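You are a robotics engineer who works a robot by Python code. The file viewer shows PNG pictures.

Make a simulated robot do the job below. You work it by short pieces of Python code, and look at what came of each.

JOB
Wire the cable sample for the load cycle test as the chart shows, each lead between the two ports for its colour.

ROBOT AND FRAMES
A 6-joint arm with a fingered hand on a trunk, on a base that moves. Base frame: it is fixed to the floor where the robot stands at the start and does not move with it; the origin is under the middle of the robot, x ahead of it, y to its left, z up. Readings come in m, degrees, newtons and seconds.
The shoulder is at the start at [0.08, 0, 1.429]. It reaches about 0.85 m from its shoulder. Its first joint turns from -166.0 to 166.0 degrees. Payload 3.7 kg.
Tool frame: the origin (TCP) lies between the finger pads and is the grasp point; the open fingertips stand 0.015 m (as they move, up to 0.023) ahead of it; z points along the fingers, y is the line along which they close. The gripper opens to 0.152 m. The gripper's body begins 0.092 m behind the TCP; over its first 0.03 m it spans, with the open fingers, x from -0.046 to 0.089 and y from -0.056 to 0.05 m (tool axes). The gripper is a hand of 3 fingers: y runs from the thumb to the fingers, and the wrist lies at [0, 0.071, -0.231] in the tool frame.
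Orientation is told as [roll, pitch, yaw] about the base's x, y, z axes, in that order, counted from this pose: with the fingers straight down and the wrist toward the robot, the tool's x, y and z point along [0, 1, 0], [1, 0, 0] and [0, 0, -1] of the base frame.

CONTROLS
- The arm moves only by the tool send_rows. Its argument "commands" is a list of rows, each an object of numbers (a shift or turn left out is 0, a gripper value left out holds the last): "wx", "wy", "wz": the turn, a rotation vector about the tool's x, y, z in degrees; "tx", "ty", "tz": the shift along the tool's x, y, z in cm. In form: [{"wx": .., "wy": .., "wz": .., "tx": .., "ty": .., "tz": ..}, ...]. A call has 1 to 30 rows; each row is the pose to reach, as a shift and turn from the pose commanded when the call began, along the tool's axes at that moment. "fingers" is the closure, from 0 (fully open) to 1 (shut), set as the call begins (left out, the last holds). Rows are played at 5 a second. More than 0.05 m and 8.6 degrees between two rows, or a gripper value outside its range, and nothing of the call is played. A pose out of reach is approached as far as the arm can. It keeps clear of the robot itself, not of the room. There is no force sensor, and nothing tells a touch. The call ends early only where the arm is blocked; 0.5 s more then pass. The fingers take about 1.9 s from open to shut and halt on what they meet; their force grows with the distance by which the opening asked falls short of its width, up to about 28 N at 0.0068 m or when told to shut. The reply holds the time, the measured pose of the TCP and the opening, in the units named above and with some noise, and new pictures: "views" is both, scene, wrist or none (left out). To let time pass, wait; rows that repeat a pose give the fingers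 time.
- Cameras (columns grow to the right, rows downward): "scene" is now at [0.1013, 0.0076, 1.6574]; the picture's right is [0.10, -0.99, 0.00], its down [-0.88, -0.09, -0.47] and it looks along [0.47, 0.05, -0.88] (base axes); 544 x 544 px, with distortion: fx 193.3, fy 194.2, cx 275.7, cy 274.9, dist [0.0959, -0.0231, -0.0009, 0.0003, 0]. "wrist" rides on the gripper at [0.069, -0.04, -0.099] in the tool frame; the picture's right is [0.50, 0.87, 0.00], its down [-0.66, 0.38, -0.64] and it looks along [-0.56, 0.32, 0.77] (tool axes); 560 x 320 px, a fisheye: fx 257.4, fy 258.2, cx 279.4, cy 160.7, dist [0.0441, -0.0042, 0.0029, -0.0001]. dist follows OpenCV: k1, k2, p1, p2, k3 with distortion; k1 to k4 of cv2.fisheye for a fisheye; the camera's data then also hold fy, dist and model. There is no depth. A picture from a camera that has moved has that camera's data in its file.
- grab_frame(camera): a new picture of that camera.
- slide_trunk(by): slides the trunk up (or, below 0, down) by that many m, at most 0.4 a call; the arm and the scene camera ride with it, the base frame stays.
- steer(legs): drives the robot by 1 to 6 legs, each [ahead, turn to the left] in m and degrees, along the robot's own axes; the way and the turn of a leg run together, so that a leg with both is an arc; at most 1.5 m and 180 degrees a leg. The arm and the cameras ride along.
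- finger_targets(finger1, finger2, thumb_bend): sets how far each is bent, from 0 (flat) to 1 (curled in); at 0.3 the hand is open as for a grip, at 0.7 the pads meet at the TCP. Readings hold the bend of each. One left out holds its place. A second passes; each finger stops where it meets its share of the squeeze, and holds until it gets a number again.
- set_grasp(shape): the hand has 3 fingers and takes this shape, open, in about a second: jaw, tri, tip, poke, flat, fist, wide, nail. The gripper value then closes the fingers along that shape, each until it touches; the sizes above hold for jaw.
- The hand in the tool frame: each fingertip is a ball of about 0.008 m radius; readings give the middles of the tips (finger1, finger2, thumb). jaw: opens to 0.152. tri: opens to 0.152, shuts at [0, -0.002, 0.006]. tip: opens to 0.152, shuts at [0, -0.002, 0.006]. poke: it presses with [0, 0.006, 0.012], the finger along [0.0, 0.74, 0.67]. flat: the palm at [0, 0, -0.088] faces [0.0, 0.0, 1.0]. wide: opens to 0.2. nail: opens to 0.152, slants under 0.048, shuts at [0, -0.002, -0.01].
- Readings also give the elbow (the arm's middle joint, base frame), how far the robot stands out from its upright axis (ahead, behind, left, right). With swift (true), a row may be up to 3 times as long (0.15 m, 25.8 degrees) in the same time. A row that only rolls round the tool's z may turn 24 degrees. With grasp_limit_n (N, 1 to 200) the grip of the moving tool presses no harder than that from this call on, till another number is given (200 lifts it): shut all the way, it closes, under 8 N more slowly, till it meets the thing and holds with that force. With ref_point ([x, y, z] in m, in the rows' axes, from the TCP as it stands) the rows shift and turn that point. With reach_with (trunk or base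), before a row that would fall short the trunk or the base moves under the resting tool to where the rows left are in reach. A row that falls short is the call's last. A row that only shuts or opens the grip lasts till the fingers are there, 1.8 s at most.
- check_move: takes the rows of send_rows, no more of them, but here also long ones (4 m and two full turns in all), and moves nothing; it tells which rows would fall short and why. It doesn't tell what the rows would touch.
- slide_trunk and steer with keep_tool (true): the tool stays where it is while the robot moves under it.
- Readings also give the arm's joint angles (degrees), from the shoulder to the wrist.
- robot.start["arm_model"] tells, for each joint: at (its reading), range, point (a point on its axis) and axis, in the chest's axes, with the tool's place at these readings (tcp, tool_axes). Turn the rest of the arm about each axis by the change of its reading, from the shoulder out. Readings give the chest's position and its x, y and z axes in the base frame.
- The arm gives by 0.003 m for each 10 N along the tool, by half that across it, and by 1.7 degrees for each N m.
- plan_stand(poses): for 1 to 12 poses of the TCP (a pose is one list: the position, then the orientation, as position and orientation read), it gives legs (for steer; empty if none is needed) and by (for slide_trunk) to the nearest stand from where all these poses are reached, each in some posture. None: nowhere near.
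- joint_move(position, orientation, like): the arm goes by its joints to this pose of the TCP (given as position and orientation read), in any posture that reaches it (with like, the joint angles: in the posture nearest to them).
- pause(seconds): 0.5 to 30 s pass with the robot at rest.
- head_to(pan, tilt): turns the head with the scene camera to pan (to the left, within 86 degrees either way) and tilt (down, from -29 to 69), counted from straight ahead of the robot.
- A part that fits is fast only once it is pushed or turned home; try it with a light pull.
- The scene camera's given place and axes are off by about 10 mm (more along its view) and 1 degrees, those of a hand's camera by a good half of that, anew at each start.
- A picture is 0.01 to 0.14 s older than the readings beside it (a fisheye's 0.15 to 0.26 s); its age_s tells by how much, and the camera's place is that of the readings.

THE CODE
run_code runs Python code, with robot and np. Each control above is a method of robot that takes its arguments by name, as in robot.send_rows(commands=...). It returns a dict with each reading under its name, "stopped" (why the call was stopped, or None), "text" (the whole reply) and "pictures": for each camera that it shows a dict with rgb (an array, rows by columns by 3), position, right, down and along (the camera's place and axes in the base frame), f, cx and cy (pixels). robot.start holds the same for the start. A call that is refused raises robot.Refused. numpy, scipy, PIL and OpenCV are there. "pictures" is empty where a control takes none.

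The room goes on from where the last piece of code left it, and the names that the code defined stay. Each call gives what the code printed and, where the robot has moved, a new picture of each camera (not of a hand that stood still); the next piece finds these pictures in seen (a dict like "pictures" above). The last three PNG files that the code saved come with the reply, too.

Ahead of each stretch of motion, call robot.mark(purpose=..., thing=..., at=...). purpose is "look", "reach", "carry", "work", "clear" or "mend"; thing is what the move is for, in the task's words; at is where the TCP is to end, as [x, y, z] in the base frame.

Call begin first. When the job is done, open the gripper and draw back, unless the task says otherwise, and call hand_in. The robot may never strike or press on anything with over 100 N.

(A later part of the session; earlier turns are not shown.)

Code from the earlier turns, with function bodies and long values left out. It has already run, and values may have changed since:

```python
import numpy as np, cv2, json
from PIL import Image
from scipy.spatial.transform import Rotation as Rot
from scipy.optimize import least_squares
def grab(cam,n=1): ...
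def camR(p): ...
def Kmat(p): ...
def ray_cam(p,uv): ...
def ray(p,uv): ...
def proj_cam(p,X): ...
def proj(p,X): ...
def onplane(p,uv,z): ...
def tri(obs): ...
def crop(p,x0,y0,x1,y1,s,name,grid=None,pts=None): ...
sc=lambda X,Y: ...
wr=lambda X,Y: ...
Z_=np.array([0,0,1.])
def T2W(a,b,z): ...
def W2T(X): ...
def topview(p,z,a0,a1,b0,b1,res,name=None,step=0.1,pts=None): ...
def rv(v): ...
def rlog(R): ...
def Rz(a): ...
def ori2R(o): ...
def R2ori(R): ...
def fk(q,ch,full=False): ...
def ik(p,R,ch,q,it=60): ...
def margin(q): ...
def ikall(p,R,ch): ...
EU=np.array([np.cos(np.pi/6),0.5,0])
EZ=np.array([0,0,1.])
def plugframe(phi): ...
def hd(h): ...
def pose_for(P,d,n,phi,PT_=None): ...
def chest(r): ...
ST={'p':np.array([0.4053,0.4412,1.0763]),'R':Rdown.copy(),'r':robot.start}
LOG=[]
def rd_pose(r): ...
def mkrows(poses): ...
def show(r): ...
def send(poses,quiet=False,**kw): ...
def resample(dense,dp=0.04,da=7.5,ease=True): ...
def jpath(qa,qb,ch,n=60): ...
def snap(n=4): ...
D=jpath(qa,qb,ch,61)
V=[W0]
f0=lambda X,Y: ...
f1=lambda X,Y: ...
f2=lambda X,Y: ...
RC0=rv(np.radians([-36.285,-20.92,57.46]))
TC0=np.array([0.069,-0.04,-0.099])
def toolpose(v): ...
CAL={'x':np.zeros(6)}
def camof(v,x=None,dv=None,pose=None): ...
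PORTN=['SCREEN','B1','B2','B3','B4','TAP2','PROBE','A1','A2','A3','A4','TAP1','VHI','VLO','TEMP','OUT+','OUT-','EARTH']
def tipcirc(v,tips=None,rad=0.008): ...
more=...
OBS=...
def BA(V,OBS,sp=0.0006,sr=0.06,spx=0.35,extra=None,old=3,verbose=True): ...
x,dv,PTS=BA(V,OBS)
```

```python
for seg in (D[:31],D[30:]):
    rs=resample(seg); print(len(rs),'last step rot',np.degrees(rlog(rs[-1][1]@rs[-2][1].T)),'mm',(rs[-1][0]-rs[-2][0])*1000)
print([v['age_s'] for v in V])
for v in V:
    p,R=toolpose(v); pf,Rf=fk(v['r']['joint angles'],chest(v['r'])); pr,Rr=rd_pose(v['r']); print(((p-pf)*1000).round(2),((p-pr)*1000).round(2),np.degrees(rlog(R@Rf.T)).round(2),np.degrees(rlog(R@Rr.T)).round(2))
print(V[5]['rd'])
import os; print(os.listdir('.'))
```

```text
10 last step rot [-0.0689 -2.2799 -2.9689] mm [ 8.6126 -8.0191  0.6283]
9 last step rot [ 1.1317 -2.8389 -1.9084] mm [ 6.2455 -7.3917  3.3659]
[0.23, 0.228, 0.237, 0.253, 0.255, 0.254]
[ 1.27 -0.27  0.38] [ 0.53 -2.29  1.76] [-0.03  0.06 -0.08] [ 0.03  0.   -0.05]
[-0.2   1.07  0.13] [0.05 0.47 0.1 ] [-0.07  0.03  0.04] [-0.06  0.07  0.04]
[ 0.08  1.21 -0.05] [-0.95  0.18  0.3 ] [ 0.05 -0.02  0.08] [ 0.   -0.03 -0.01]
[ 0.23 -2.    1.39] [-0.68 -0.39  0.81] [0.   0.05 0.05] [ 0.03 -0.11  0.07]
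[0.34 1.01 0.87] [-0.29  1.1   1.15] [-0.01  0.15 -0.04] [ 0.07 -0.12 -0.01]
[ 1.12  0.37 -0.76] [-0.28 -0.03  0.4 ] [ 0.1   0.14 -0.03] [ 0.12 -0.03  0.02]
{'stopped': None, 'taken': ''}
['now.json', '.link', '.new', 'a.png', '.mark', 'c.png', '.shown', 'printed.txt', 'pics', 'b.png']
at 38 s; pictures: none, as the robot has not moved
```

```python
from scipy.ndimage import map_coordinates, gaussian_filter, gaussian_filter1d
PL={'R':0.006,'L':0.03,'rp':0.002,'Lp':0.016,'Rr':0.0036,'Lr':0.011}
def cyl_outline(C,O,d,z0,z1,R,ns=12,ne=7,ends=(1,1)):
    c=C-O; ca=c@d; cr=c-ca*d; rho=np.linalg.norm(cr); e1=cr/rho; e2=np.cross(d,e1); t0=np.arccos(min(R/rho,0.999))
    P=[];T=[];K=[]
    for sg in(1,-1):
        for z in np.linspace(z0,z1,ns+2)[1:-1]: P.append(O+z*d+R*(np.cos(t0)*e1+sg*np.sin(t0)*e2)); T.append(d); K.append(0)
    for en,z,vis,k in((ends[0],z0,ca<z0,1),(ends[1],z1,ca>z1,2)):
        if not en: continue
        th=np.linspace(t0,2*np.pi-t0,ne+2)[1:-1] if vis else np.linspace(-t0,t0,ne+2)[1:-1]
        for t in th: P.append(O+z*d+R*(np.cos(t)*e1+np.sin(t)*e2)); T.append(-np.sin(t)*e1+np.cos(t)*e2); K.append(k)
    return np.array(P),np.array(T),np.array(K)
def plug_pts(c,O,d,pl=None):
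    pl=pl or PL; C=c['position']
    Pb,Tb,Kb=cyl_outline(C,O,d,-pl['L'],0,pl['R'],14,11); Pp,Tp,Kp=cyl_outline(C,O,d,0.002,pl['Lp'],pl['rp'],7,3,(0,1))
    P=np.vstack([Pb,Pp]); T=np.vstack([Tb,Tp]); K=np.r_[Kb,Kp+3]
    uv=proj(c,P); tv=proj(c,P+1e-4*T)-uv; n=np.c_[tv[:,1],-tv[:,0]]; n/=np.linalg.norm(n,axis=1)[:,None]
    cen=np.where((K<3)[:,None],proj(c,O-pl['L']/2*d),proj(c,O+pl['Lp']/2*d)); n*=np.sign(((uv-cen)*n).sum(1))[:,None]
    return uv,n,K
def hull_mask(c,O,d,z0,z1,R,uv,grow=0):
    P,_,_=cyl_outline(c['position'],O,d,z0,z1,R,2,12); h=cv2.convexHull(proj(c,P).astype(np.float32))
    return np.array([cv2.pointPolygonTest(h,(float(u),float(v)),True)>-grow for u,v in uv])
def feats(rgb,col):
    I=rgb.astype(np.float32); r,g,b=I[...,0],I[...,1],I[...,2]; s=r+g+b+60
    F={'red':(r-(g+b)/2)/s*3,'green':(g-b)/s*6,'blue':(b-g)/s*5,'yellow':((r+g)/2-b)/s*4,'orange':(r-b)/s*3,'brown':(r-b)/s*6,'purple':((r+b)/2-g)/s*6,'black':-np.log(s)*1.2,'white':np.log(s)*2.5}[col]
    gold=((r+g)/2-b)/s*5; teal=((g-r)/s>0.06)&((b-r)/s>0.06)&(np.abs(b-g)/s<0.075)
    return F,gold,teal
def edge_search(F,uv,n,w):
    t=np.arange(-w-1.5,w+1.51,0.25); tv=np.c_[-n[:,1],n[:,0]]; prof=0
    for o in(-0.7,0,0.7):
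        q=uv[:,None,:]+t[None,:,None]*n[:,None,:]+o*tv[:,None,:]; prof=prof+map_coordinates(F,[q[...,1],q[...,0]],order=1,mode='nearest')/3
    g=-gaussian_filter1d(prof,2.5,axis=1,order=1)*4; g[:,np.abs(t)>w]=0
    i=np.argmax(g*np.exp(-0.5*(t/(1.2*w))**2),1); j=np.arange(len(uv)); lo=np.clip(i[:,None]+np.arange(-4,5),0,len(t)-1); gw=np.maximum(g[j[:,None],lo]-0.5*g[j,i][:,None],1e-9)
    return (gw*t[lo]).sum(1)/gw.sum(1),g[j,i]
def fitplug(cams,col,par,x0,prior=None,wins=(5,3,2,1.5,1.5),maskteal=True):
    # par(x)->(O,d,pl)
    x=np.array(x0,float); Fs=[feats(c['rgb'],col) for c in cams]
    for w in wins:
        O,d,pl=par(x); tg=[]
        for c,(F,G,teal) in zip(cams,Fs):
            uv,n,K=plug_pts(c,O,d,pl); o1,s1=edge_search(F,uv,n,w); o2,s2=edge_search(G,uv,n,w)
            o=np.where(K<3,o1,o2); s=np.where(K<3,s1,s2); ok=(s>0.04)&(uv[:,0]>2)&(uv[:,0]<c['rgb'].shape[1]-3)&(uv[:,1]>2)&(uv[:,1]<c['rgb'].shape[0]-3)
            ok&=~((K<3)&hull_mask(c,O,d,-pl['L']-0.03,-pl['L'],pl['Rr'],uv,1.5)&(K==1)); ok&=~((K==2)&hull_mask(c,O,d,0,pl['Lp'],pl['rp'],uv,1.5)); ok&=~((K>=3)&hull_mask(c,O,d,-pl['L'],0,pl['R'],uv,1.5))
            if maskteal:
                q=np.round(uv+(o[:,None]-2.0)*n).astype(int); ok&=~teal[np.clip(q[:,1],0,teal.shape[0]-1),np.clip(q[:,0],0,teal.shape[1]-1)]
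            if 'occ' in c:
                q=np.round(uv).astype(int); ok&=~c['occ'][np.clip(q[:,1],0,teal.shape[0]-1),np.clip(q[:,0],0,teal.shape[1]-1)]
            tg.append((uv+o[:,None]*n,n,ok))
        def res(z):
            O,d,pl=par(z); r=[]
            for c,(e,n,ok) in zip(cams,tg): r.append((((plug_pts(c,O,d,pl)[0]-e)*n).sum(1)[ok])/0.4)
            if prior is not None: r.append(prior(z))
            return np.concatenate(r)
        s=least_squares(res,x,x_scale=0.001,loss='cauchy',f_scale=1.5,max_nfev=15); x=s.x
    nn=sum(t[2].sum() for t in tg); sd=np.sqrt(np.diag(np.linalg.pinv(s.jac.T@s.jac)))
    return x,dict(n=int(nn),rms=float(np.median(np.abs(s.fun[:nn]))*0.6),sd=sd,tg=tg)
def overlay(c,O,d,name=None,half=45,s=8,extra=None,pl=None,tg=None,cen=None):
    m=proj(c,O-0.005*d)[0] if cen is None else cen; x0,y0=int(m[0]-half),int(m[1]-half); o=crop(c,x0,y0,x0+2*half,y0+2*half,s,None,10)
    uv,n,K=plug_pts(c,O,d,pl)
    for u,v in uv: cv2.circle(o,(int(round((u-x0)*s)),int(round((v-y0)*s))),2,(0,255,255),-1)
    if tg is not None:
        for u,v in tg[0][tg[2]]: cv2.circle(o,(int(round((u-x0)*s)),int(round((v-y0)*s))),1,(255,255,0),-1)
    if extra is not None:
        for u,v in extra: cv2.drawMarker(o,(int(round((u-x0)*s)),int(round((v-y0)*s))),(255,0,255),cv2.MARKER_CROSS,7,1)
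    if name: Image.fromarray(o).save(name)
    return o
cams=[camof(V[i],dv=dv[i]) for i in(4,5)]; ims=[]
for k,col,h in(('red1','red',-22),('red2','red',-22),('green1','green',-40)):
    par=lambda x:(x[:3],hd(x[3]*1000)*np.cos(np.radians(x[4]*1000))+Z_*np.sin(np.radians(x[4]*1000)),dict(PL,R=x[5],L=x[6],Lp=x[7],rp=x[8]))
    x,inf=fitplug(cams,col,par,np.r_[PTS[k]-0.016*hd(h),h/1000,0,0.006,0.03,0.016,0.002]); O,d,pl=par(x)
    print(k,W2T(O),x[3:]*1000,inf['n'],inf['rms']); ims.append(overlay(cams[1],O,d,pl=pl,half=35,s=7,tg=inf['tg'][1]))
Image.fromarray(np.hstack(ims)).save('a.png')
```

```text
red1 [0.5821 0.504  0.8278] [-23.7604  -0.6638   6.147   28.4671  17.4847   1.8137] 108 0.07360514294389967
code17:5: RuntimeWarning: invalid value encountered in arccos
  c=C-O; ca=c@d; cr=c-ca*d; rho=np.linalg.norm(cr); e1=cr/rho; e2=np.cross(d,e1); t0=np.arccos(min(R/rho,0.999))
red2 [0.5807 0.468  0.8283] [-25.8808  -0.5087   6.117   28.0942  17.5081   1.7801] 108 0.07839135637913276
green1 [0.5601 0.3771 0.8291] [-39.5493  -1.2266   5.9078  27.1244  17.8485   2.0085] 100 0.06470951456223602
at 38 s; pictures: a.png
```

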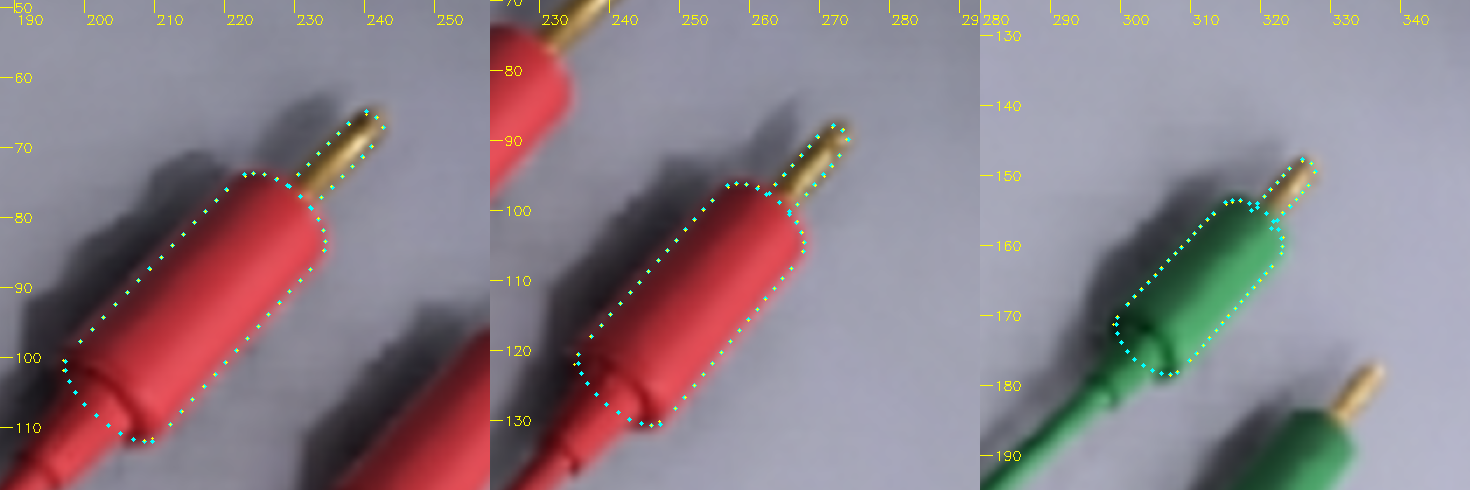

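```python
PL.update(R=0.006,L=0.028,Lp=0.0178,rp=0.0019)
OBS2=[o for o in OBS if o[0] not in (1,2) or o[1] in('A1',)]
def lin(a,b,n=20):
    w=rlog(b[1]@a[1].T); return [(a[0]+s*(b[0]-a[0]),rv(s*w)@a[1]) for s in np.linspace(0,1,n)]
def cur(): return (ST['p'].copy(),ST['R'].copy())
def smooth(a,b,n):
    w=rlog(b[1]@a[1].T); ss=[0.5-0.5*np.cos(np.pi*(i+1)/n) for i in range(n)]; return [(a[0]+s*(b[0]-a[0]),rv(s*w)@a[1]) for s in ss]
# commanded pose after the drive: take it from the readings
ps=[toolpose(v) for v in V[3:6]]; ST['p']=np.mean([ps[0][0]-[0,0,0.185],ps[1][0]-[0,0,0.085],ps[2][0]],0); ST['R']=Rot.from_matrix([q[1] for q in ps]).mean().as_matrix()
print(W2T(ST['p']))
PHI=32; O=T2W(0.5807,0.468,0.8283); d=hd(-25.9)
tgt=pose_for(O-0.0225*d+0.030*Z_-0.004*d,d,Z_,PHI)
robot.mark(purpose='reach',thing='red lead, first plug',at=tgt[0].tolist())
r=send(smooth(cur(),tgt,8)+[tgt],fingers=0.83); print(r['fingertips']); V.append(snap())
crop(V[-1],0,0,560,320,3,'a.png',20,tipcirc(V[-1])); S1=grab('scene',4); crop(S1,200,190,330,320,8,'b.png',10)
```

```text
[0.5306 0.5017 0.8962]
t 40.4 stopped None tcp [0.557  0.4795 0.8674] err mm [ 0.5 -0.3 -1.5] rot [-0.  -0.   0.2] q [-16.4, 3.0, 0.0, 120.3, 5.5, -76.3, 85.0] w 0.0319 bend [0.63, 0.63, 0.6] chz 1.2452
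[[0.0187, 0.0113, 0.0064], [-0.0187, 0.0105, 0.006], [0.0005, -0.0252, 0.0063]]
at 41 s; pictures: scene, wrist, a.png, b.png
```

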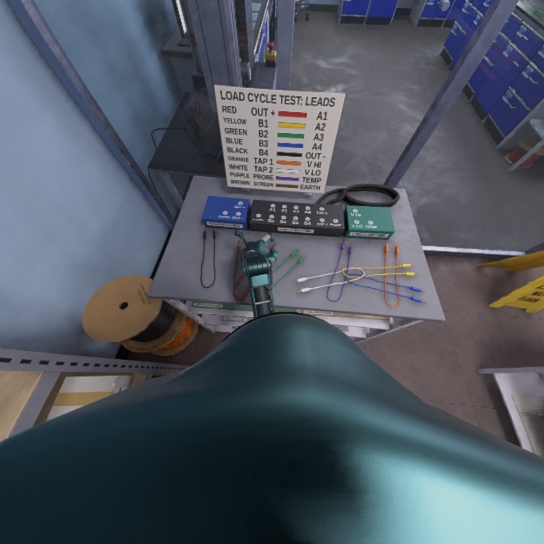

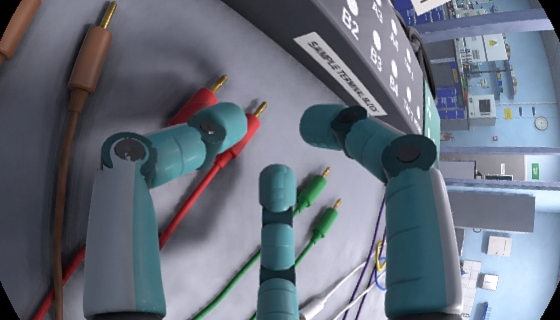

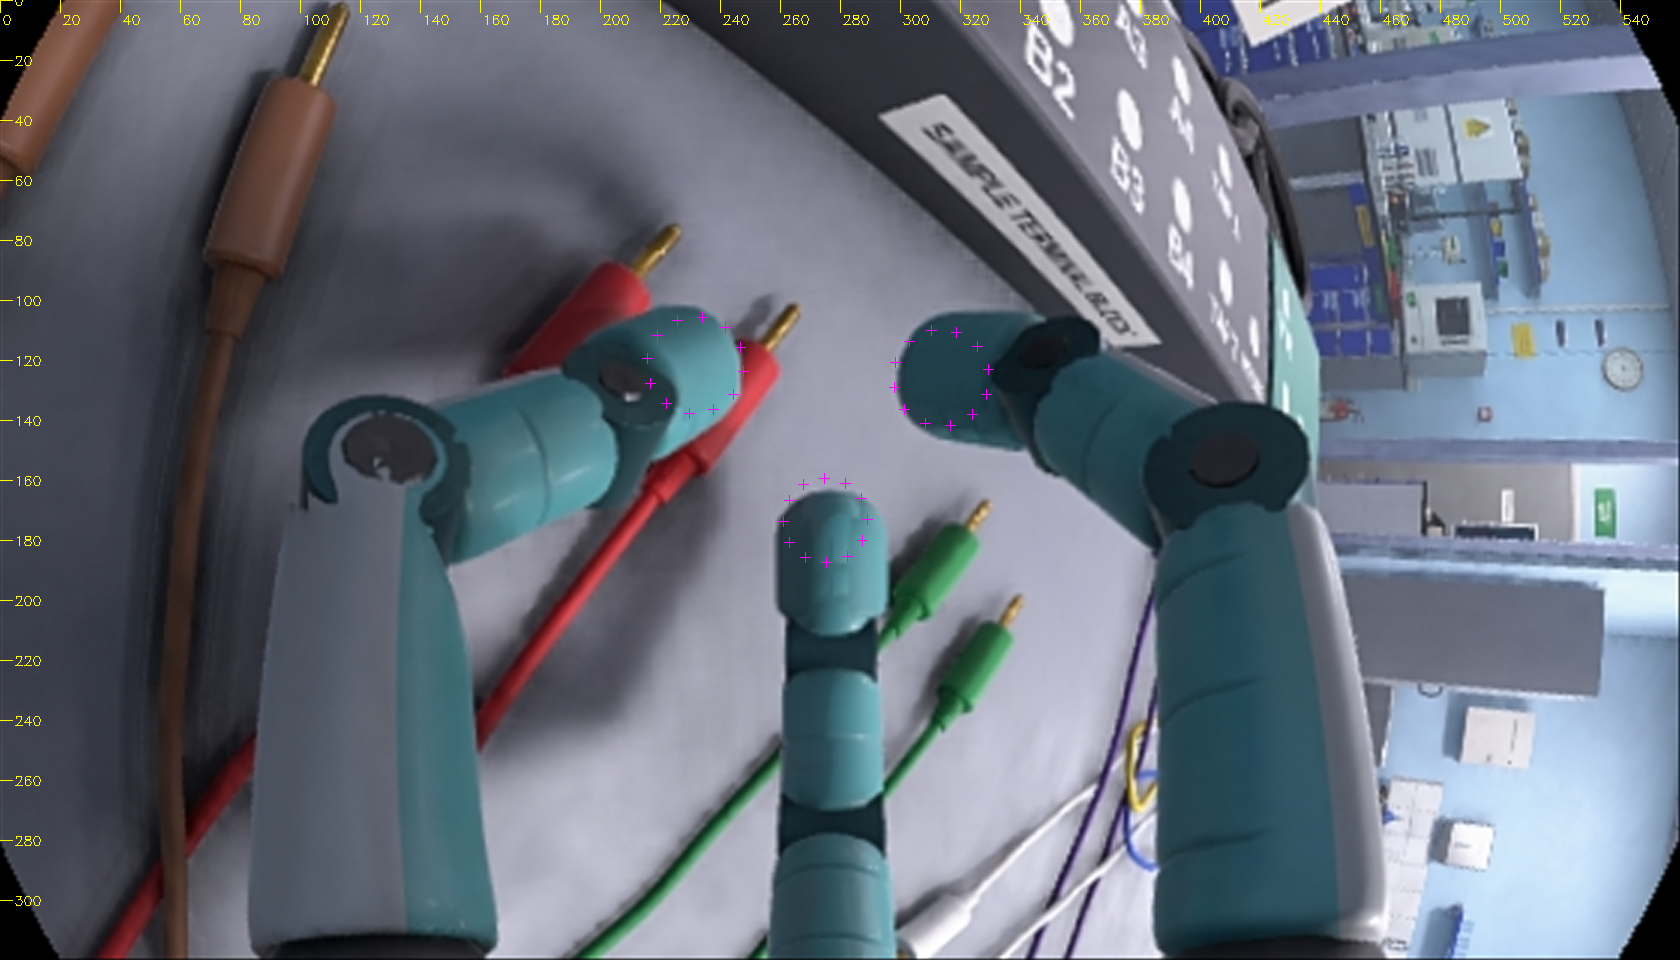

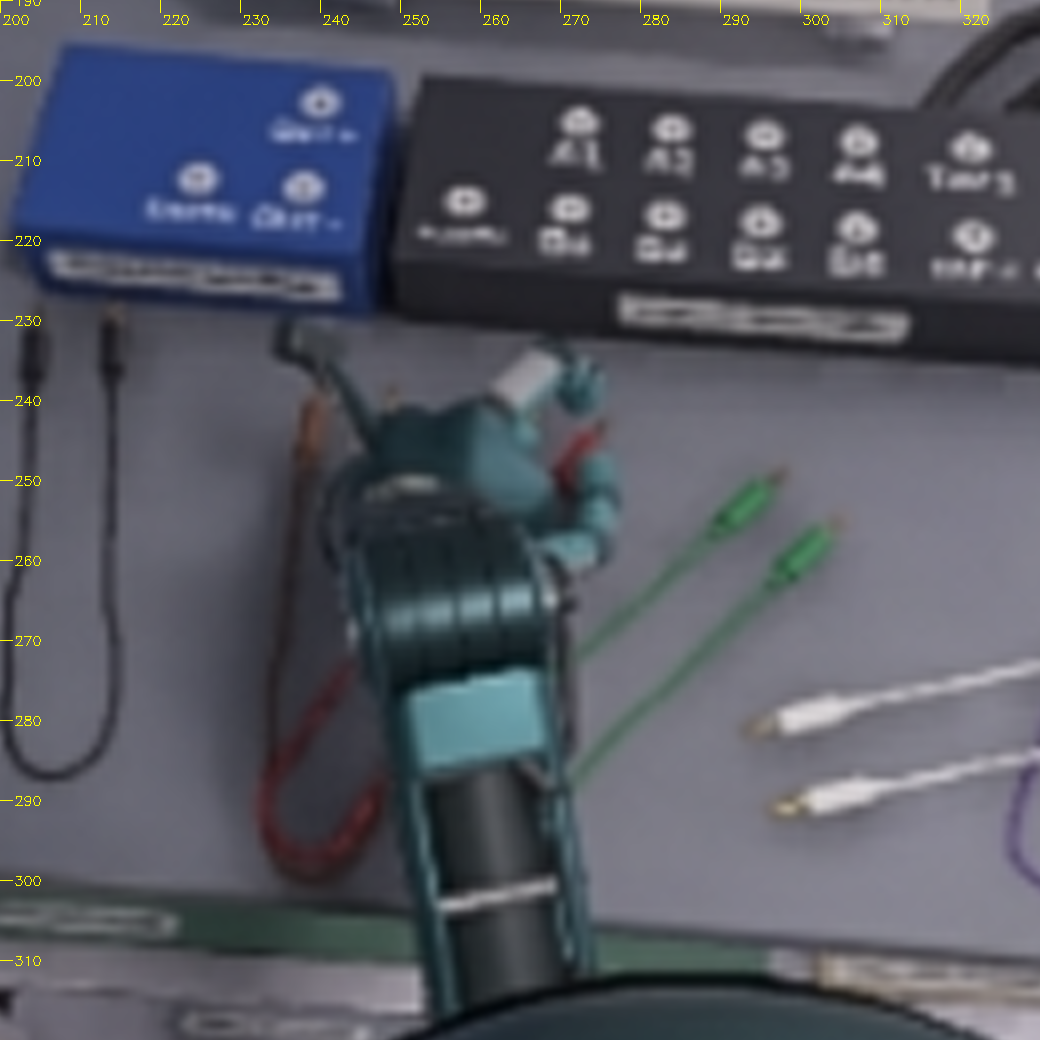

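```python
def camtool(x=None):
    x=CAL['x'] if x is None else x
    o=dict(V[0]); o['position']=TC0+x[:3]; o['right'],o['down'],o['along']=(rv(x[3:])@RC0).T; return o
ct=camtool()
def onfinger(uv,er,side):
    n=np.cross(EZ,er); n*=np.sign(n@ct['position']); d=ray(ct,uv)[0]; t=(side-n@ct['position'])/(n@d); X=ct['position']+t*d; return np.array([X@er,X[2]]),t
ET=np.array([0,-1.,0]); E2=np.array([-EU[0],EU[1],0])
for nm,uv,er in(('th mid',(130,148),ET),('th dist',(207,126),ET),('f1 mid',(408,151),EU),('f1 dist',(349,116.5),EU),('th mid open',(85,147),ET),('th dist open',(105,85),ET),('f1 mid open',(469,147.5),EU),('f1 dist open',(447,84),EU),('f1 mid outer',(436,151),EU),('f1 mid top',(408,134),EU),('f1 dist top',(355,106),EU),('f1 base',(418,318),EU)):
    print(nm,[onfinger(uv,er,s)[0].round(4) for s in(0.008,0.0105,0.012)])
crop(V[-1],90,80,450,240,4.5,'a.png',10)
```

```text
th mid [array([ 0.0567, -0.0437]), array([ 0.0559, -0.0461]), array([ 0.0555, -0.0475])]
th dist [array([ 0.036 , -0.0161]), array([ 0.0361, -0.0196]), array([ 0.0361, -0.0217])]
f1 mid [array([ 0.0535, -0.0429]), array([ 0.053 , -0.0453]), array([ 0.0526, -0.0468])]
f1 dist [array([ 0.04  , -0.0116]), array([ 0.0401, -0.0154]), array([ 0.0401, -0.0176])]
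th mid open [array([ 0.069, -0.051]), array([ 0.0678, -0.053 ]), array([ 0.067 , -0.0543])]
th dist open [array([ 0.0808, -0.0189]), array([ 0.0791, -0.0222]), array([ 0.0781, -0.0242])]
f1 mid open [array([ 0.0705, -0.0516]), array([ 0.0693, -0.0537]), array([ 0.0685, -0.055 ])]
f1 dist open [array([ 0.0817, -0.0183]), array([ 0.0801, -0.0218]), array([ 0.0791, -0.0239])]
f1 mid outer [array([ 0.0611, -0.0476]), array([ 0.0603, -0.0498]), array([ 0.0598, -0.0512])]
f1 mid top [array([ 0.0565, -0.0356]), array([ 0.0558, -0.0383]), array([ 0.0555, -0.04  ])]
f1 dist top [array([ 0.0442, -0.0061]), array([ 0.0441, -0.0101]), array([ 0.044 , -0.0125])]
f1 base [array([ 0.0401, -0.0903]), array([ 0.0402, -0.0908]), array([ 0.0402, -0.091 ])]
at 41 s; pictures: a.png
```

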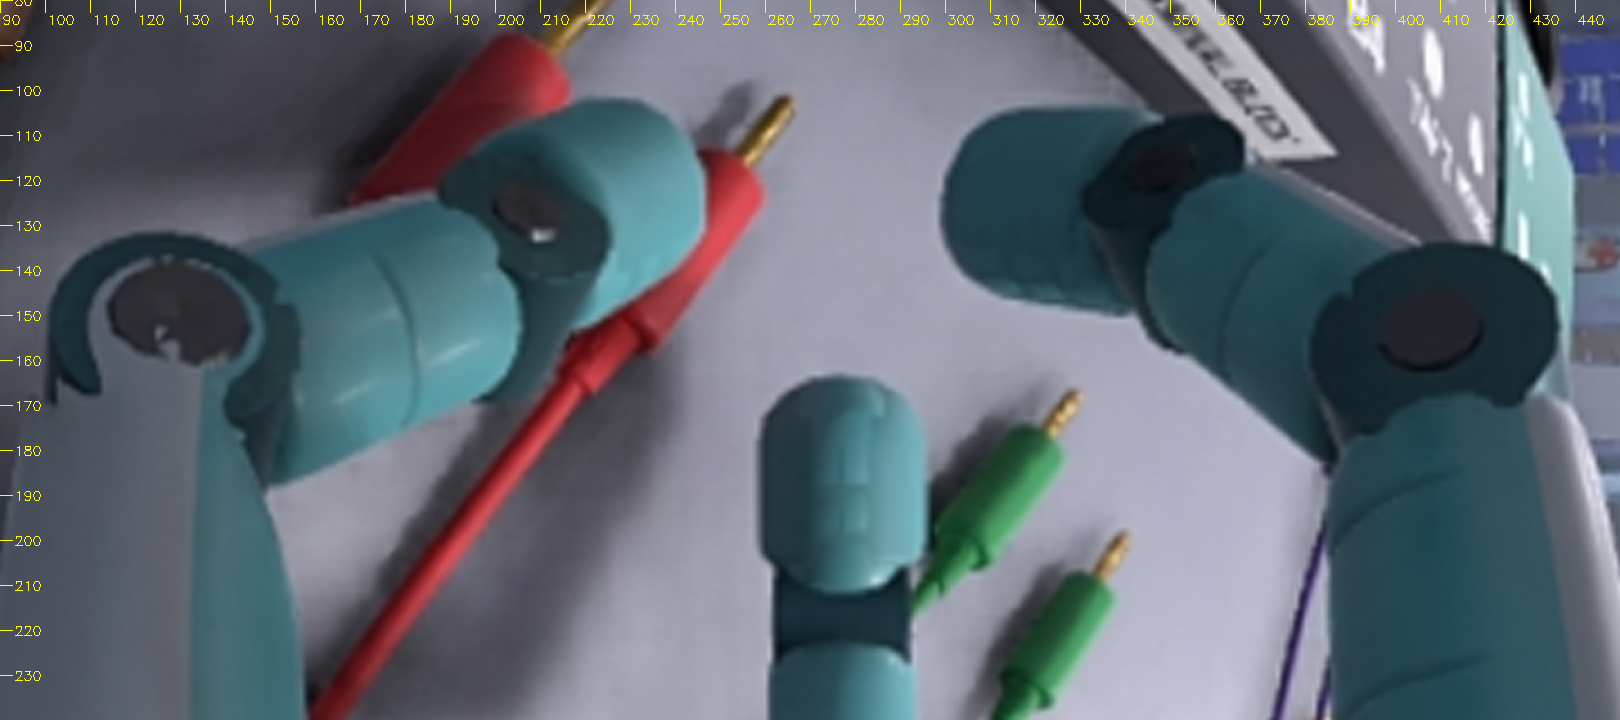

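```python
def ft(**kw):
    r=robot.finger_targets(**kw); ST['r']=r; LOG.append({k:v for k,v in r.items() if k!='pictures'}); show(r); t=np.array(r['fingertips']); print('tips r,z',[(round(float(np.hypot(*x[:2])),4),x[2]) for x in t.tolist()]); return r
r=ft(finger1=0.68,finger2=0.635,thumb_bend=0.635); print(r['fingertips']); V.append(snap())
crop(V[-1],90,60,450,260,4.5,'a.png',10,tipcirc(V[-1]))
```

```text
t 41.5 stopped None tcp [0.557  0.4796 0.8675] err mm [ 0.6 -0.1 -1.4] rot [-0.  -0.   0.2] q [-16.4, 3.0, 0.0, 120.3, 5.5, -76.3, 85.0] w 0.015 bend [0.68, 0.63, 0.63] chz 1.2452
tips r,z [(0.0126, 0.0059), (0.0212, 0.0062), (0.0219, 0.0059)]
[[0.0113, 0.0056, 0.0059], [-0.018, 0.0112, 0.0062], [-0.0001, -0.0219, 0.0059]]
at 42 s; pictures: scene, wrist, a.png
```

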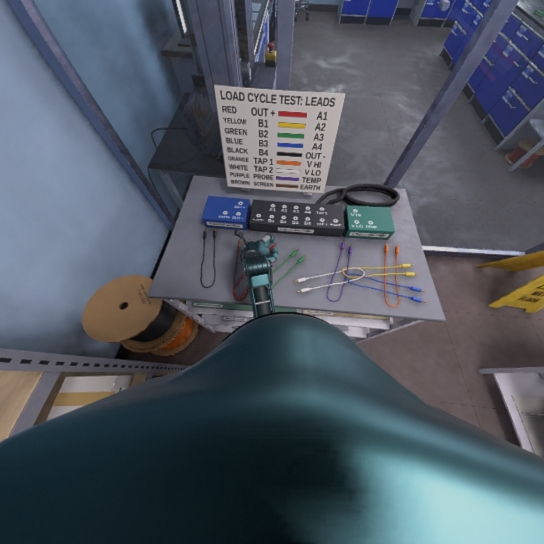

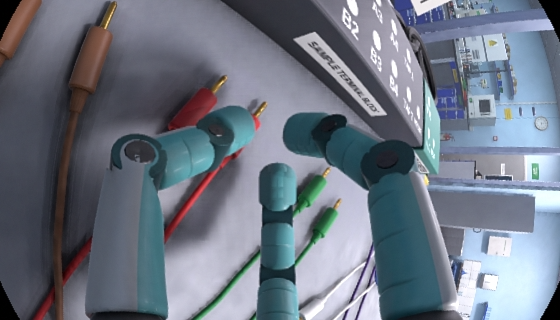

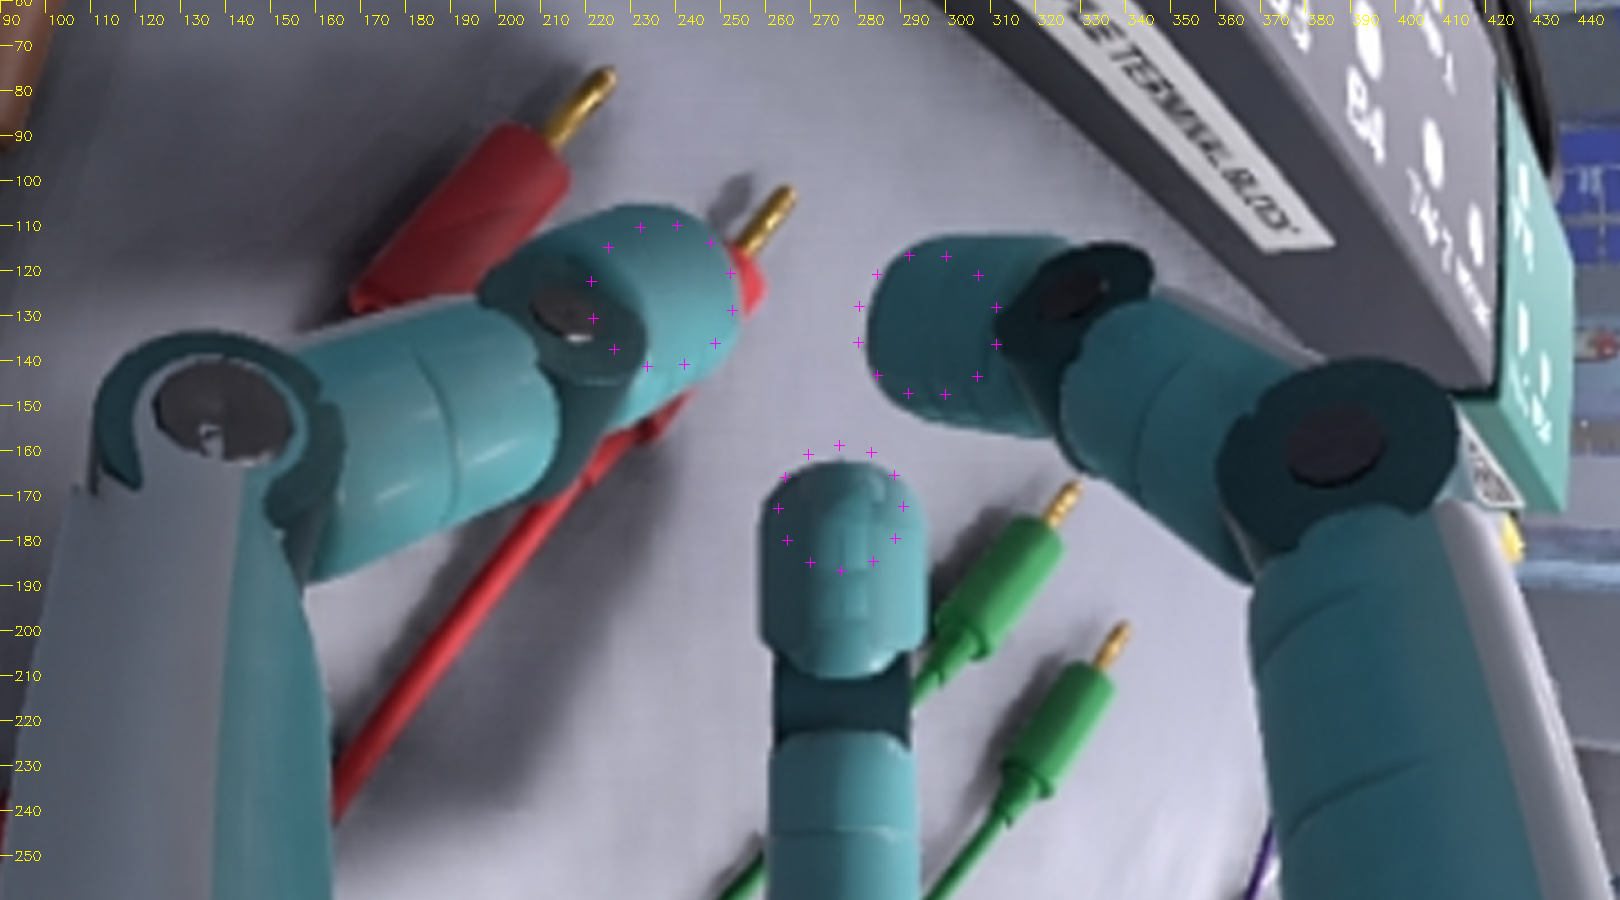

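```python
ZA=0.8283
def fit_table(c,col,O0,h0,zfree=False,wins=(6,4,2,1.5,1.5)):
    par=lambda x:(T2W(x[0],x[1],x[3]),hd(x[2]*1000),PL); t=W2T(O0)
    x,inf=fitplug([c],col,par,[t[0],t[1],h0/1000,t[2]],prior=lambda x:np.array([(x[3]-t[2])/(0.01 if zfree else 0.00002)]),wins=wins)
    O,d,_=par(x); return O,x[2]*1000,inf
c=camof(V[-1]); ims=[]
for O0,h0,col in((T2W(0.5821,0.504,0.8278),-23.8,'red'),(T2W(0.5601,0.3771,0.8291),-39.5,'green')):
    O,h,inf=fit_table(c,col,O0,h0); print(W2T(O),h,inf['n'],inf['rms']); ims.append(overlay(c,O,hd(h),tg=inf['tg'][0],s=5))
O2=T2W(0.5807,0.468,0.8283); ims.append(overlay(c,O2,hd(-25.9),s=5))
Image.fromarray(np.hstack(ims)).save('b.png')
d=hd(-25.9); PTp=-0.5*0.0213*EU+0.006*EZ
tgt=pose_for(O2-0.0225*d+0.004*Z_,d,Z_,PHI,PTp)
robot.mark(purpose='reach',thing='red lead, first plug',at=tgt[0].tolist())
r=send(smooth(cur(),tgt,5)+[tgt]); print(r['fingertips']); V.append(snap())
c=camof(V[-1]); uv=plug_pts(c,O2,d)[0]
crop(V[-1],170,70,370,230,7,'a.png',10,np.vstack([tipcirc(V[-1]),uv]))
```

```text
[0.582  0.5028 0.8278] -24.944610865604947 51 0.4054147305484267
[0.5597 0.3762 0.8291] -39.55162667063751 51 0.0672657272938196
t 43.2 stopped None tcp [0.5616 0.478  0.8467] err mm [0.7 0.4 2.2] rot [ 0.4 -0.2  0.5] q [-15.6, 2.1, 0.0, 116.1, 6.6, -71.0, 83.7] w 0.0148 bend [0.68, 0.63, 0.63] chz 1.244
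[[0.0113, 0.0056, 0.0059], [-0.018, 0.0112, 0.0062], [0.0005, -0.0206, 0.0065]]
at 43 s; pictures: scene, wrist, b.png, a.png
```

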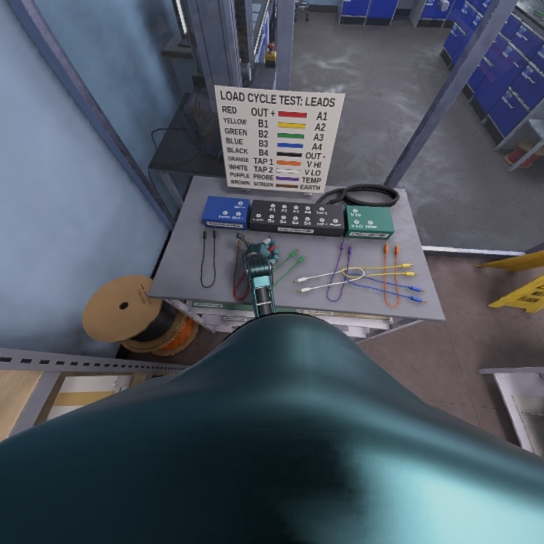

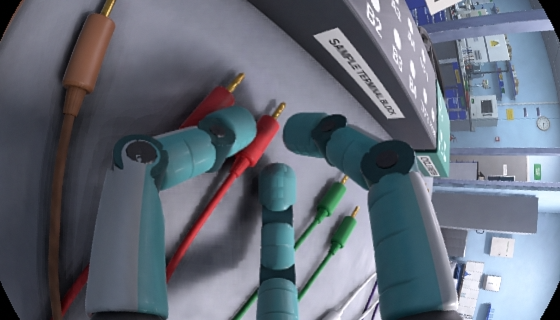

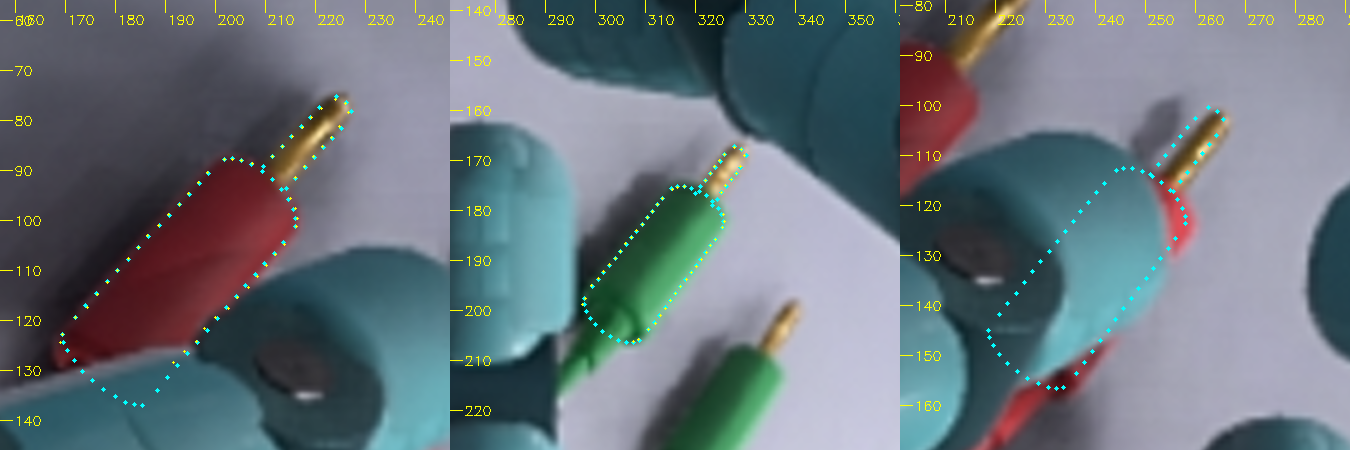

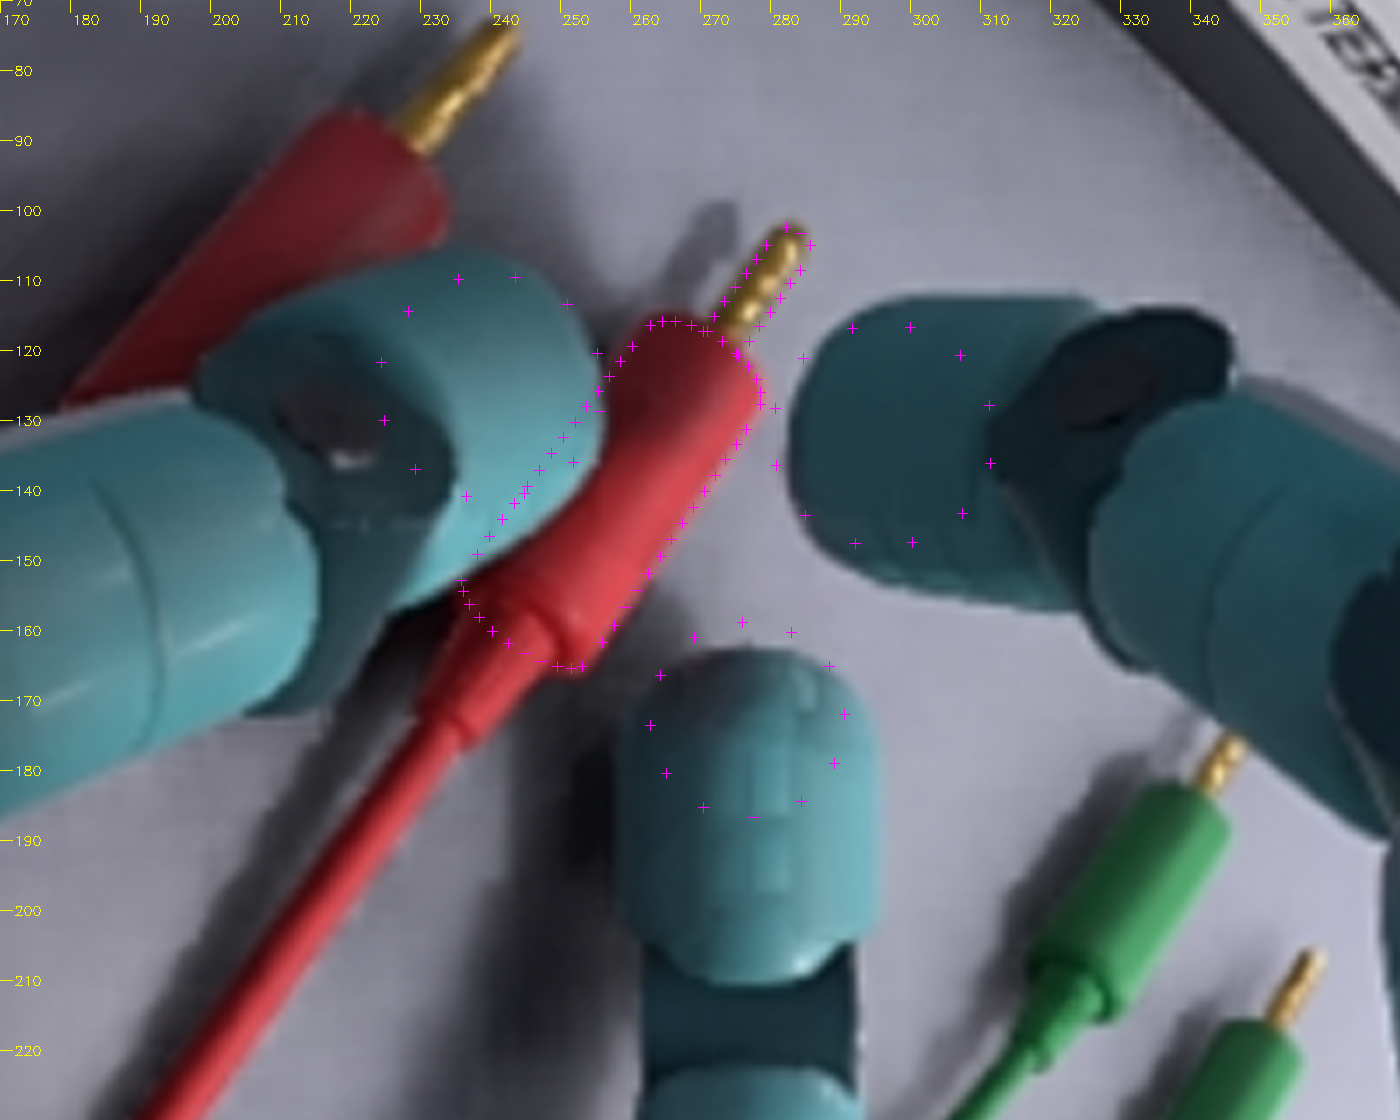

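```python
v=V[-1]; c=camof(v); p,R=toolpose(v); pf,Rf=fk(v['r']['joint angles'],chest(v['r'])); print('cam-derived',W2T(p),'fk',W2T(pf),'cmd',W2T(ST['p']))
for vv in V[-3:]: print(W2T(toolpose(vv)[0]-vv['cmd'][0])*1000, W2T(fk(vv['r']['joint angles'],chest(vv['r']))[0]-vv['cmd'][0])*1000)
s_=np.cross(Z_,d); Fr=np.array([s_,Z_,d])
for nm,t in(('f1',v['r']['fingertips'][0]),('f2',v['r']['fingertips'][1]),('th',v['r']['fingertips'][2]),('th dj',0.035*ET-0.018*EZ),('th mj',0.054*ET-0.045*EZ),('f2 dj',0.039*E2-0.016*EZ)):
    print(nm,(Fr@(p+R@np.array(t)-O2)*1000).round(1))
print('red1',(Fr@(T2W(0.5821,0.504,0.8278)-O2)*1000).round(1))
ims=[]
for O0,h0,col in((T2W(0.5821,0.504,0.8278),-23.8,'red'),(O2,-25.9,'red'),(T2W(0.5601,0.3771,0.8291),-39.5,'green')):
    O,h,inf=fit_table(c,col,O0,h0); print(W2T(O),h,inf['n'],inf['rms']); ims.append(overlay(c,O,hd(h),tg=inf['tg'][0],s=5))
Image.fromarray(np.hstack(ims)).save('b.png')
```

```text
cam-derived [0.5605 0.4779 0.8475] fk [0.5614 0.478  0.8463] cmd [0.561  0.4776 0.8445]
[-1.1735 -0.4232 -0.2509] [-0.6298 -1.05   -0.1861]
[-1.07   -0.371  -0.1516] [-0.7181 -1.0969 -0.1861]
[-0.465   0.2793  2.9512] [0.4673 0.4324 1.8043]
f1 [  0.9  26.7 -10.8]
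f2 [-18.5   7.2 -22.4]
th [ 18.3   7.5 -22.3]
th dj [ 30.2  14.1 -47.2]
th mj [ 46.4  20.5 -75.3]
f2 dj [-33.8  10.7 -46.1]
red1 [ 33.   -0.5 -14.5]
[0.5825 0.5033 0.8278] -24.931173992039213 42 0.36807641578318434
[0.5808 0.4681 0.8283] -23.916662224788503 50 0.5173188229854747
[0.56   0.377  0.8291] -39.65176562237389 51 0.05498431112622087
at 43 s; pictures: b.png
```

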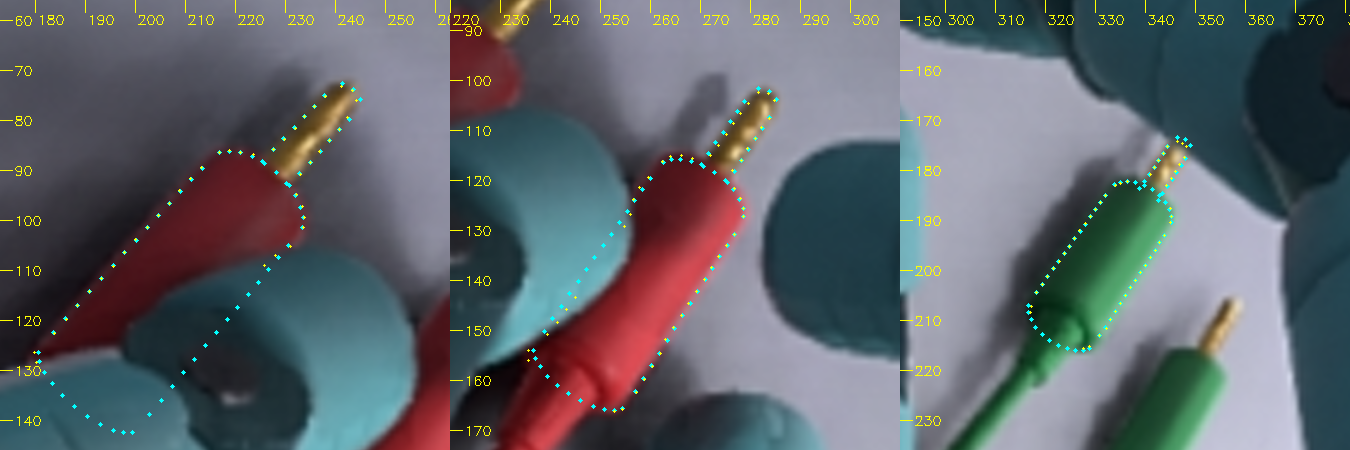

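```python
PHI=35; O1=T2W(0.5823,0.5036,0.8283); d=hd(-24); PTp=-0.5*0.0194*EU+0.006*EZ
tgt=pose_for(O1-0.0225*d+0.0035*Z_,d,Z_,PHI,PTp)
robot.mark(purpose='mend',thing='red lead, first plug',at=tgt[0].tolist())
r=ft(finger2=0.645,thumb_bend=0.645)
def spline(keys,n=80):
    # smooth curve through key poses
    from scipy.interpolate import PchipInterpolator
    P=np.array([k[0] for k in keys]); Wv=np.array([rlog(k[1]@keys[0][1].T) for k in keys])
    t=np.r_[0,np.cumsum(np.sqrt(np.linalg.norm(np.diff(P,axis=0),axis=1)+0.1*np.linalg.norm(np.diff(Wv,axis=0),axis=1)))]
    fp=PchipInterpolator(t,P); fw=PchipInterpolator(t,Wv)
    return [(fp(s),rv(fw(s))@keys[0][1]) for s in np.linspace(0,t[-1],n)]
a=cur(); keys=[a,(a[0]+0.017*Z_,a[1]),(tgt[0]+0.017*Z_,tgt[1]),tgt]
r=send(resample(spline(keys),dp=0.009)+[tgt]); print(r['fingertips']); V.append(snap())
def fingerrep(v,O,d):
    p,R=toolpose(v); Fr=np.array([np.cross(Z_,d),Z_,d])
    print('dev cam',(W2T(p-v['cmd'][0])*1000).round(1),'fk',(W2T(fk(v['r']['joint angles'],chest(v['r']))[0]-v['cmd'][0])*1000).round(1),[(nm,(Fr@(p+R@np.array(t)-O)*1000).round(1).tolist()) for nm,t in zip(('f1','f2','th'),v['r']['fingertips'])])
c=camof(V[-1]); O,h,inf=fit_table(c,'red',O1,-24); print(W2T(O),h,inf['n'],inf['rms']); fingerrep(V[-1],O,hd(h))
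crop(V[-1],170,70,370,230,7,'a.png',10,np.vstack([tipcirc(V[-1]),plug_pts(c,O,hd(h))[0]]))
```

```text
t 44.7 stopped None tcp [0.5605 0.4776 0.8436] err mm [-0.5  0.  -0.9] rot [ 0.3 -0.1  0.3] q [-15.6, 2.1, 0.0, 115.9, 6.5, -71.0, 83.7] w 0.0199 bend [0.68, 0.64, 0.61] chz 1.2431
tips r,z [(0.0126, 0.0059), (0.0202, 0.0061), (0.027, 0.0066)]
t 47.3 stopped None tcp [0.5627 0.5129 0.8446] err mm [0.3 0.4 1.4] rot [ 0.2 -0.5 -0.1] q [-20.0, 5.0, 0.0, 114.1, 5.5, -73.4, 87.7] w 0.0124 bend [0.68, 0.64, 0.64] chz 1.2431
[[0.0113, 0.0056, 0.0059], [-0.0174, 0.0102, 0.0061], [0.0005, -0.0193, 0.0056]]
[0.5837 0.5037 0.8283] -21.457234629192694 52 0.7866701361702411
dev cam [-1.1 -1.8 -0.5] fk [-1.1 -0.1  0.6] [('f1', [-1.6, 21.3, -11.4]), ('f2', [-19.2, 2.6, -25.0]), ('th', [15.3, 3.6, -23.3])]
at 48 s; pictures: scene, wrist, a.png
```

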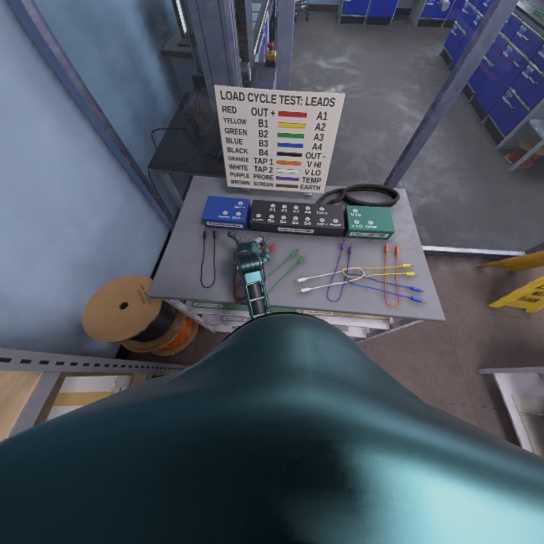

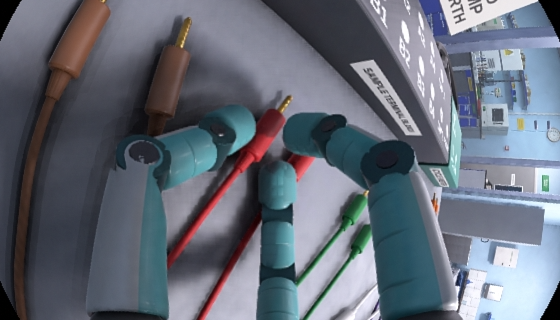

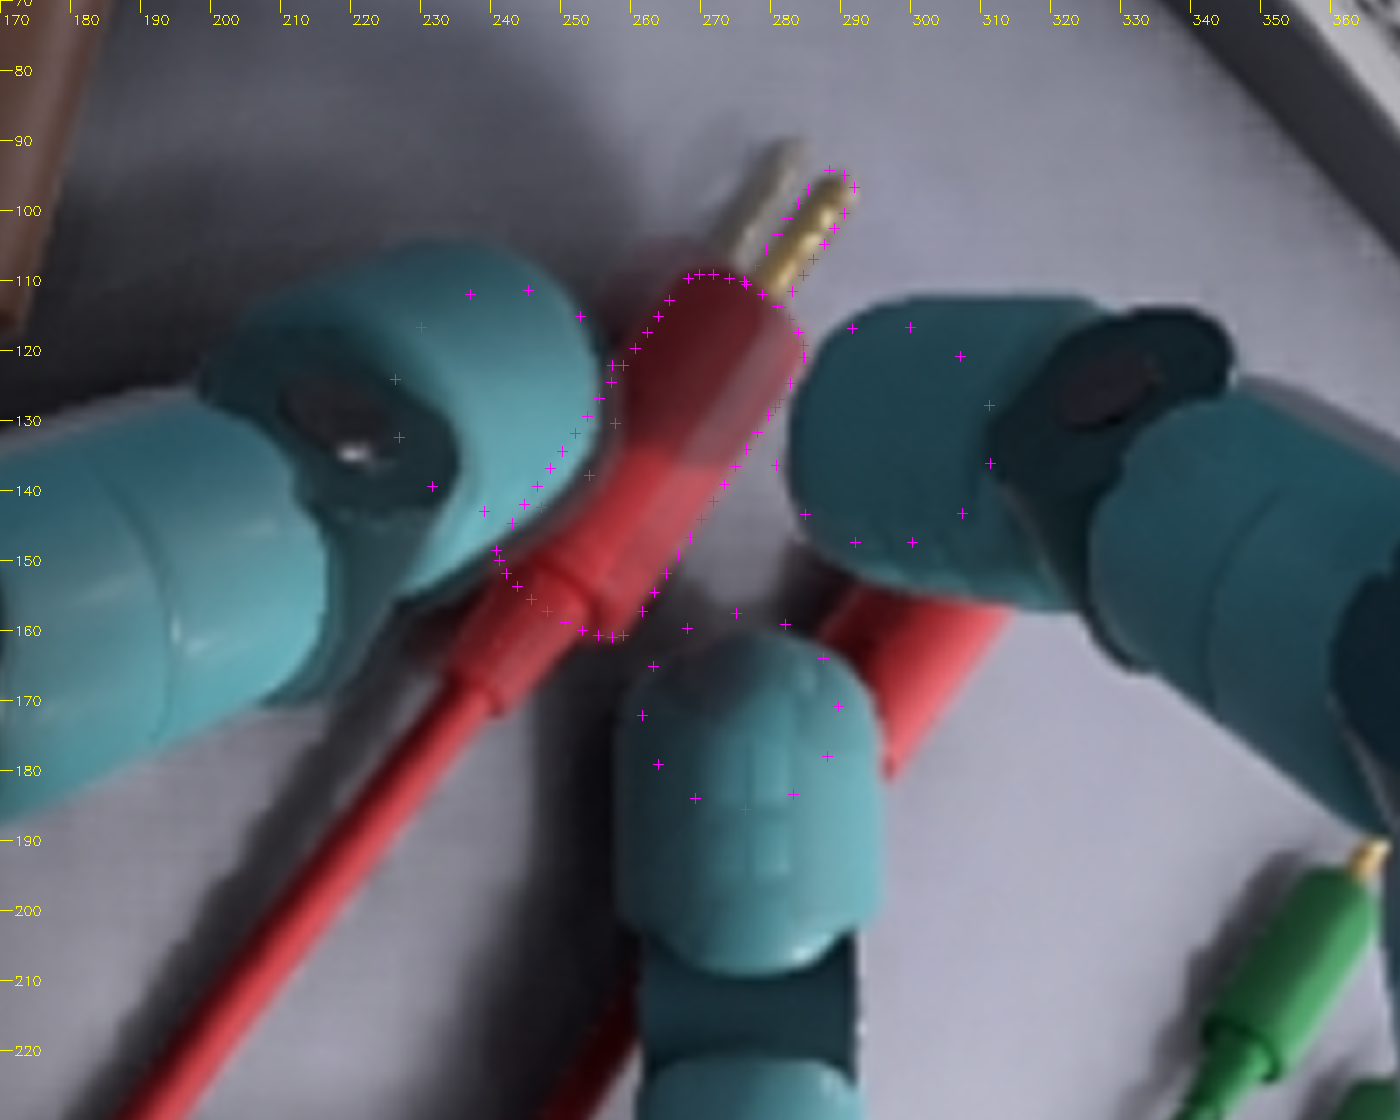

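```python
def grab(cam,n=1):
    ims=[]
    for i in range(n+5):
        r=robot.grab_frame(camera=cam); p=r['pictures'][cam]; im=p['rgb'].astype(np.float32)
        if ims and (np.abs(cv2.GaussianBlur(im-ims[-1],(5,5),1.2)).max(2)>18).sum()>15: ims=[]
        ims.append(im)
        if len(ims)>=n: break
    p=dict(p); p['rgb']=np.clip(np.mean(ims,0),0,255).astype(np.uint8); p['nf']=(i+1,len(ims)); return p
V[-1]=snap(); print(V[-1]['nf'])
c=camof(V[-1]); O,h,inf=fit_table(c,'red',O1,-24); print(W2T(O),h,inf['n'],inf['rms']); fingerrep(V[-1],O,hd(h))
Og,hg,infg=fit_table(c,'brown',T2W(0.592,0.575,0.8283),0,wins=(12,8,5,3,2,1.5)); print(W2T(Og),hg,infg['n'],infg['rms'])
crop(V[-1],150,10,370,230,6,'a.png',10,np.vstack([tipcirc(V[-1]),plug_pts(c,O,hd(h))[0],plug_pts(c,Og,hd(hg))[0]]))
```

```text
(4, 4)
[0.5835 0.5038 0.8283] -21.08846574395473 55 0.8296874297408823
dev cam [-1.1 -1.8 -0.5] fk [-1.1 -0.1  0.6] [('f1', [-1.5, 21.3, -11.2]), ('f2', [-19.0, 2.6, -24.9]), ('th', [15.4, 3.6, -23.0])]
[0.5861 0.5702 0.8283] 5.997410979409889 59 0.5690917690869886
at 48 s; pictures: a.png
```

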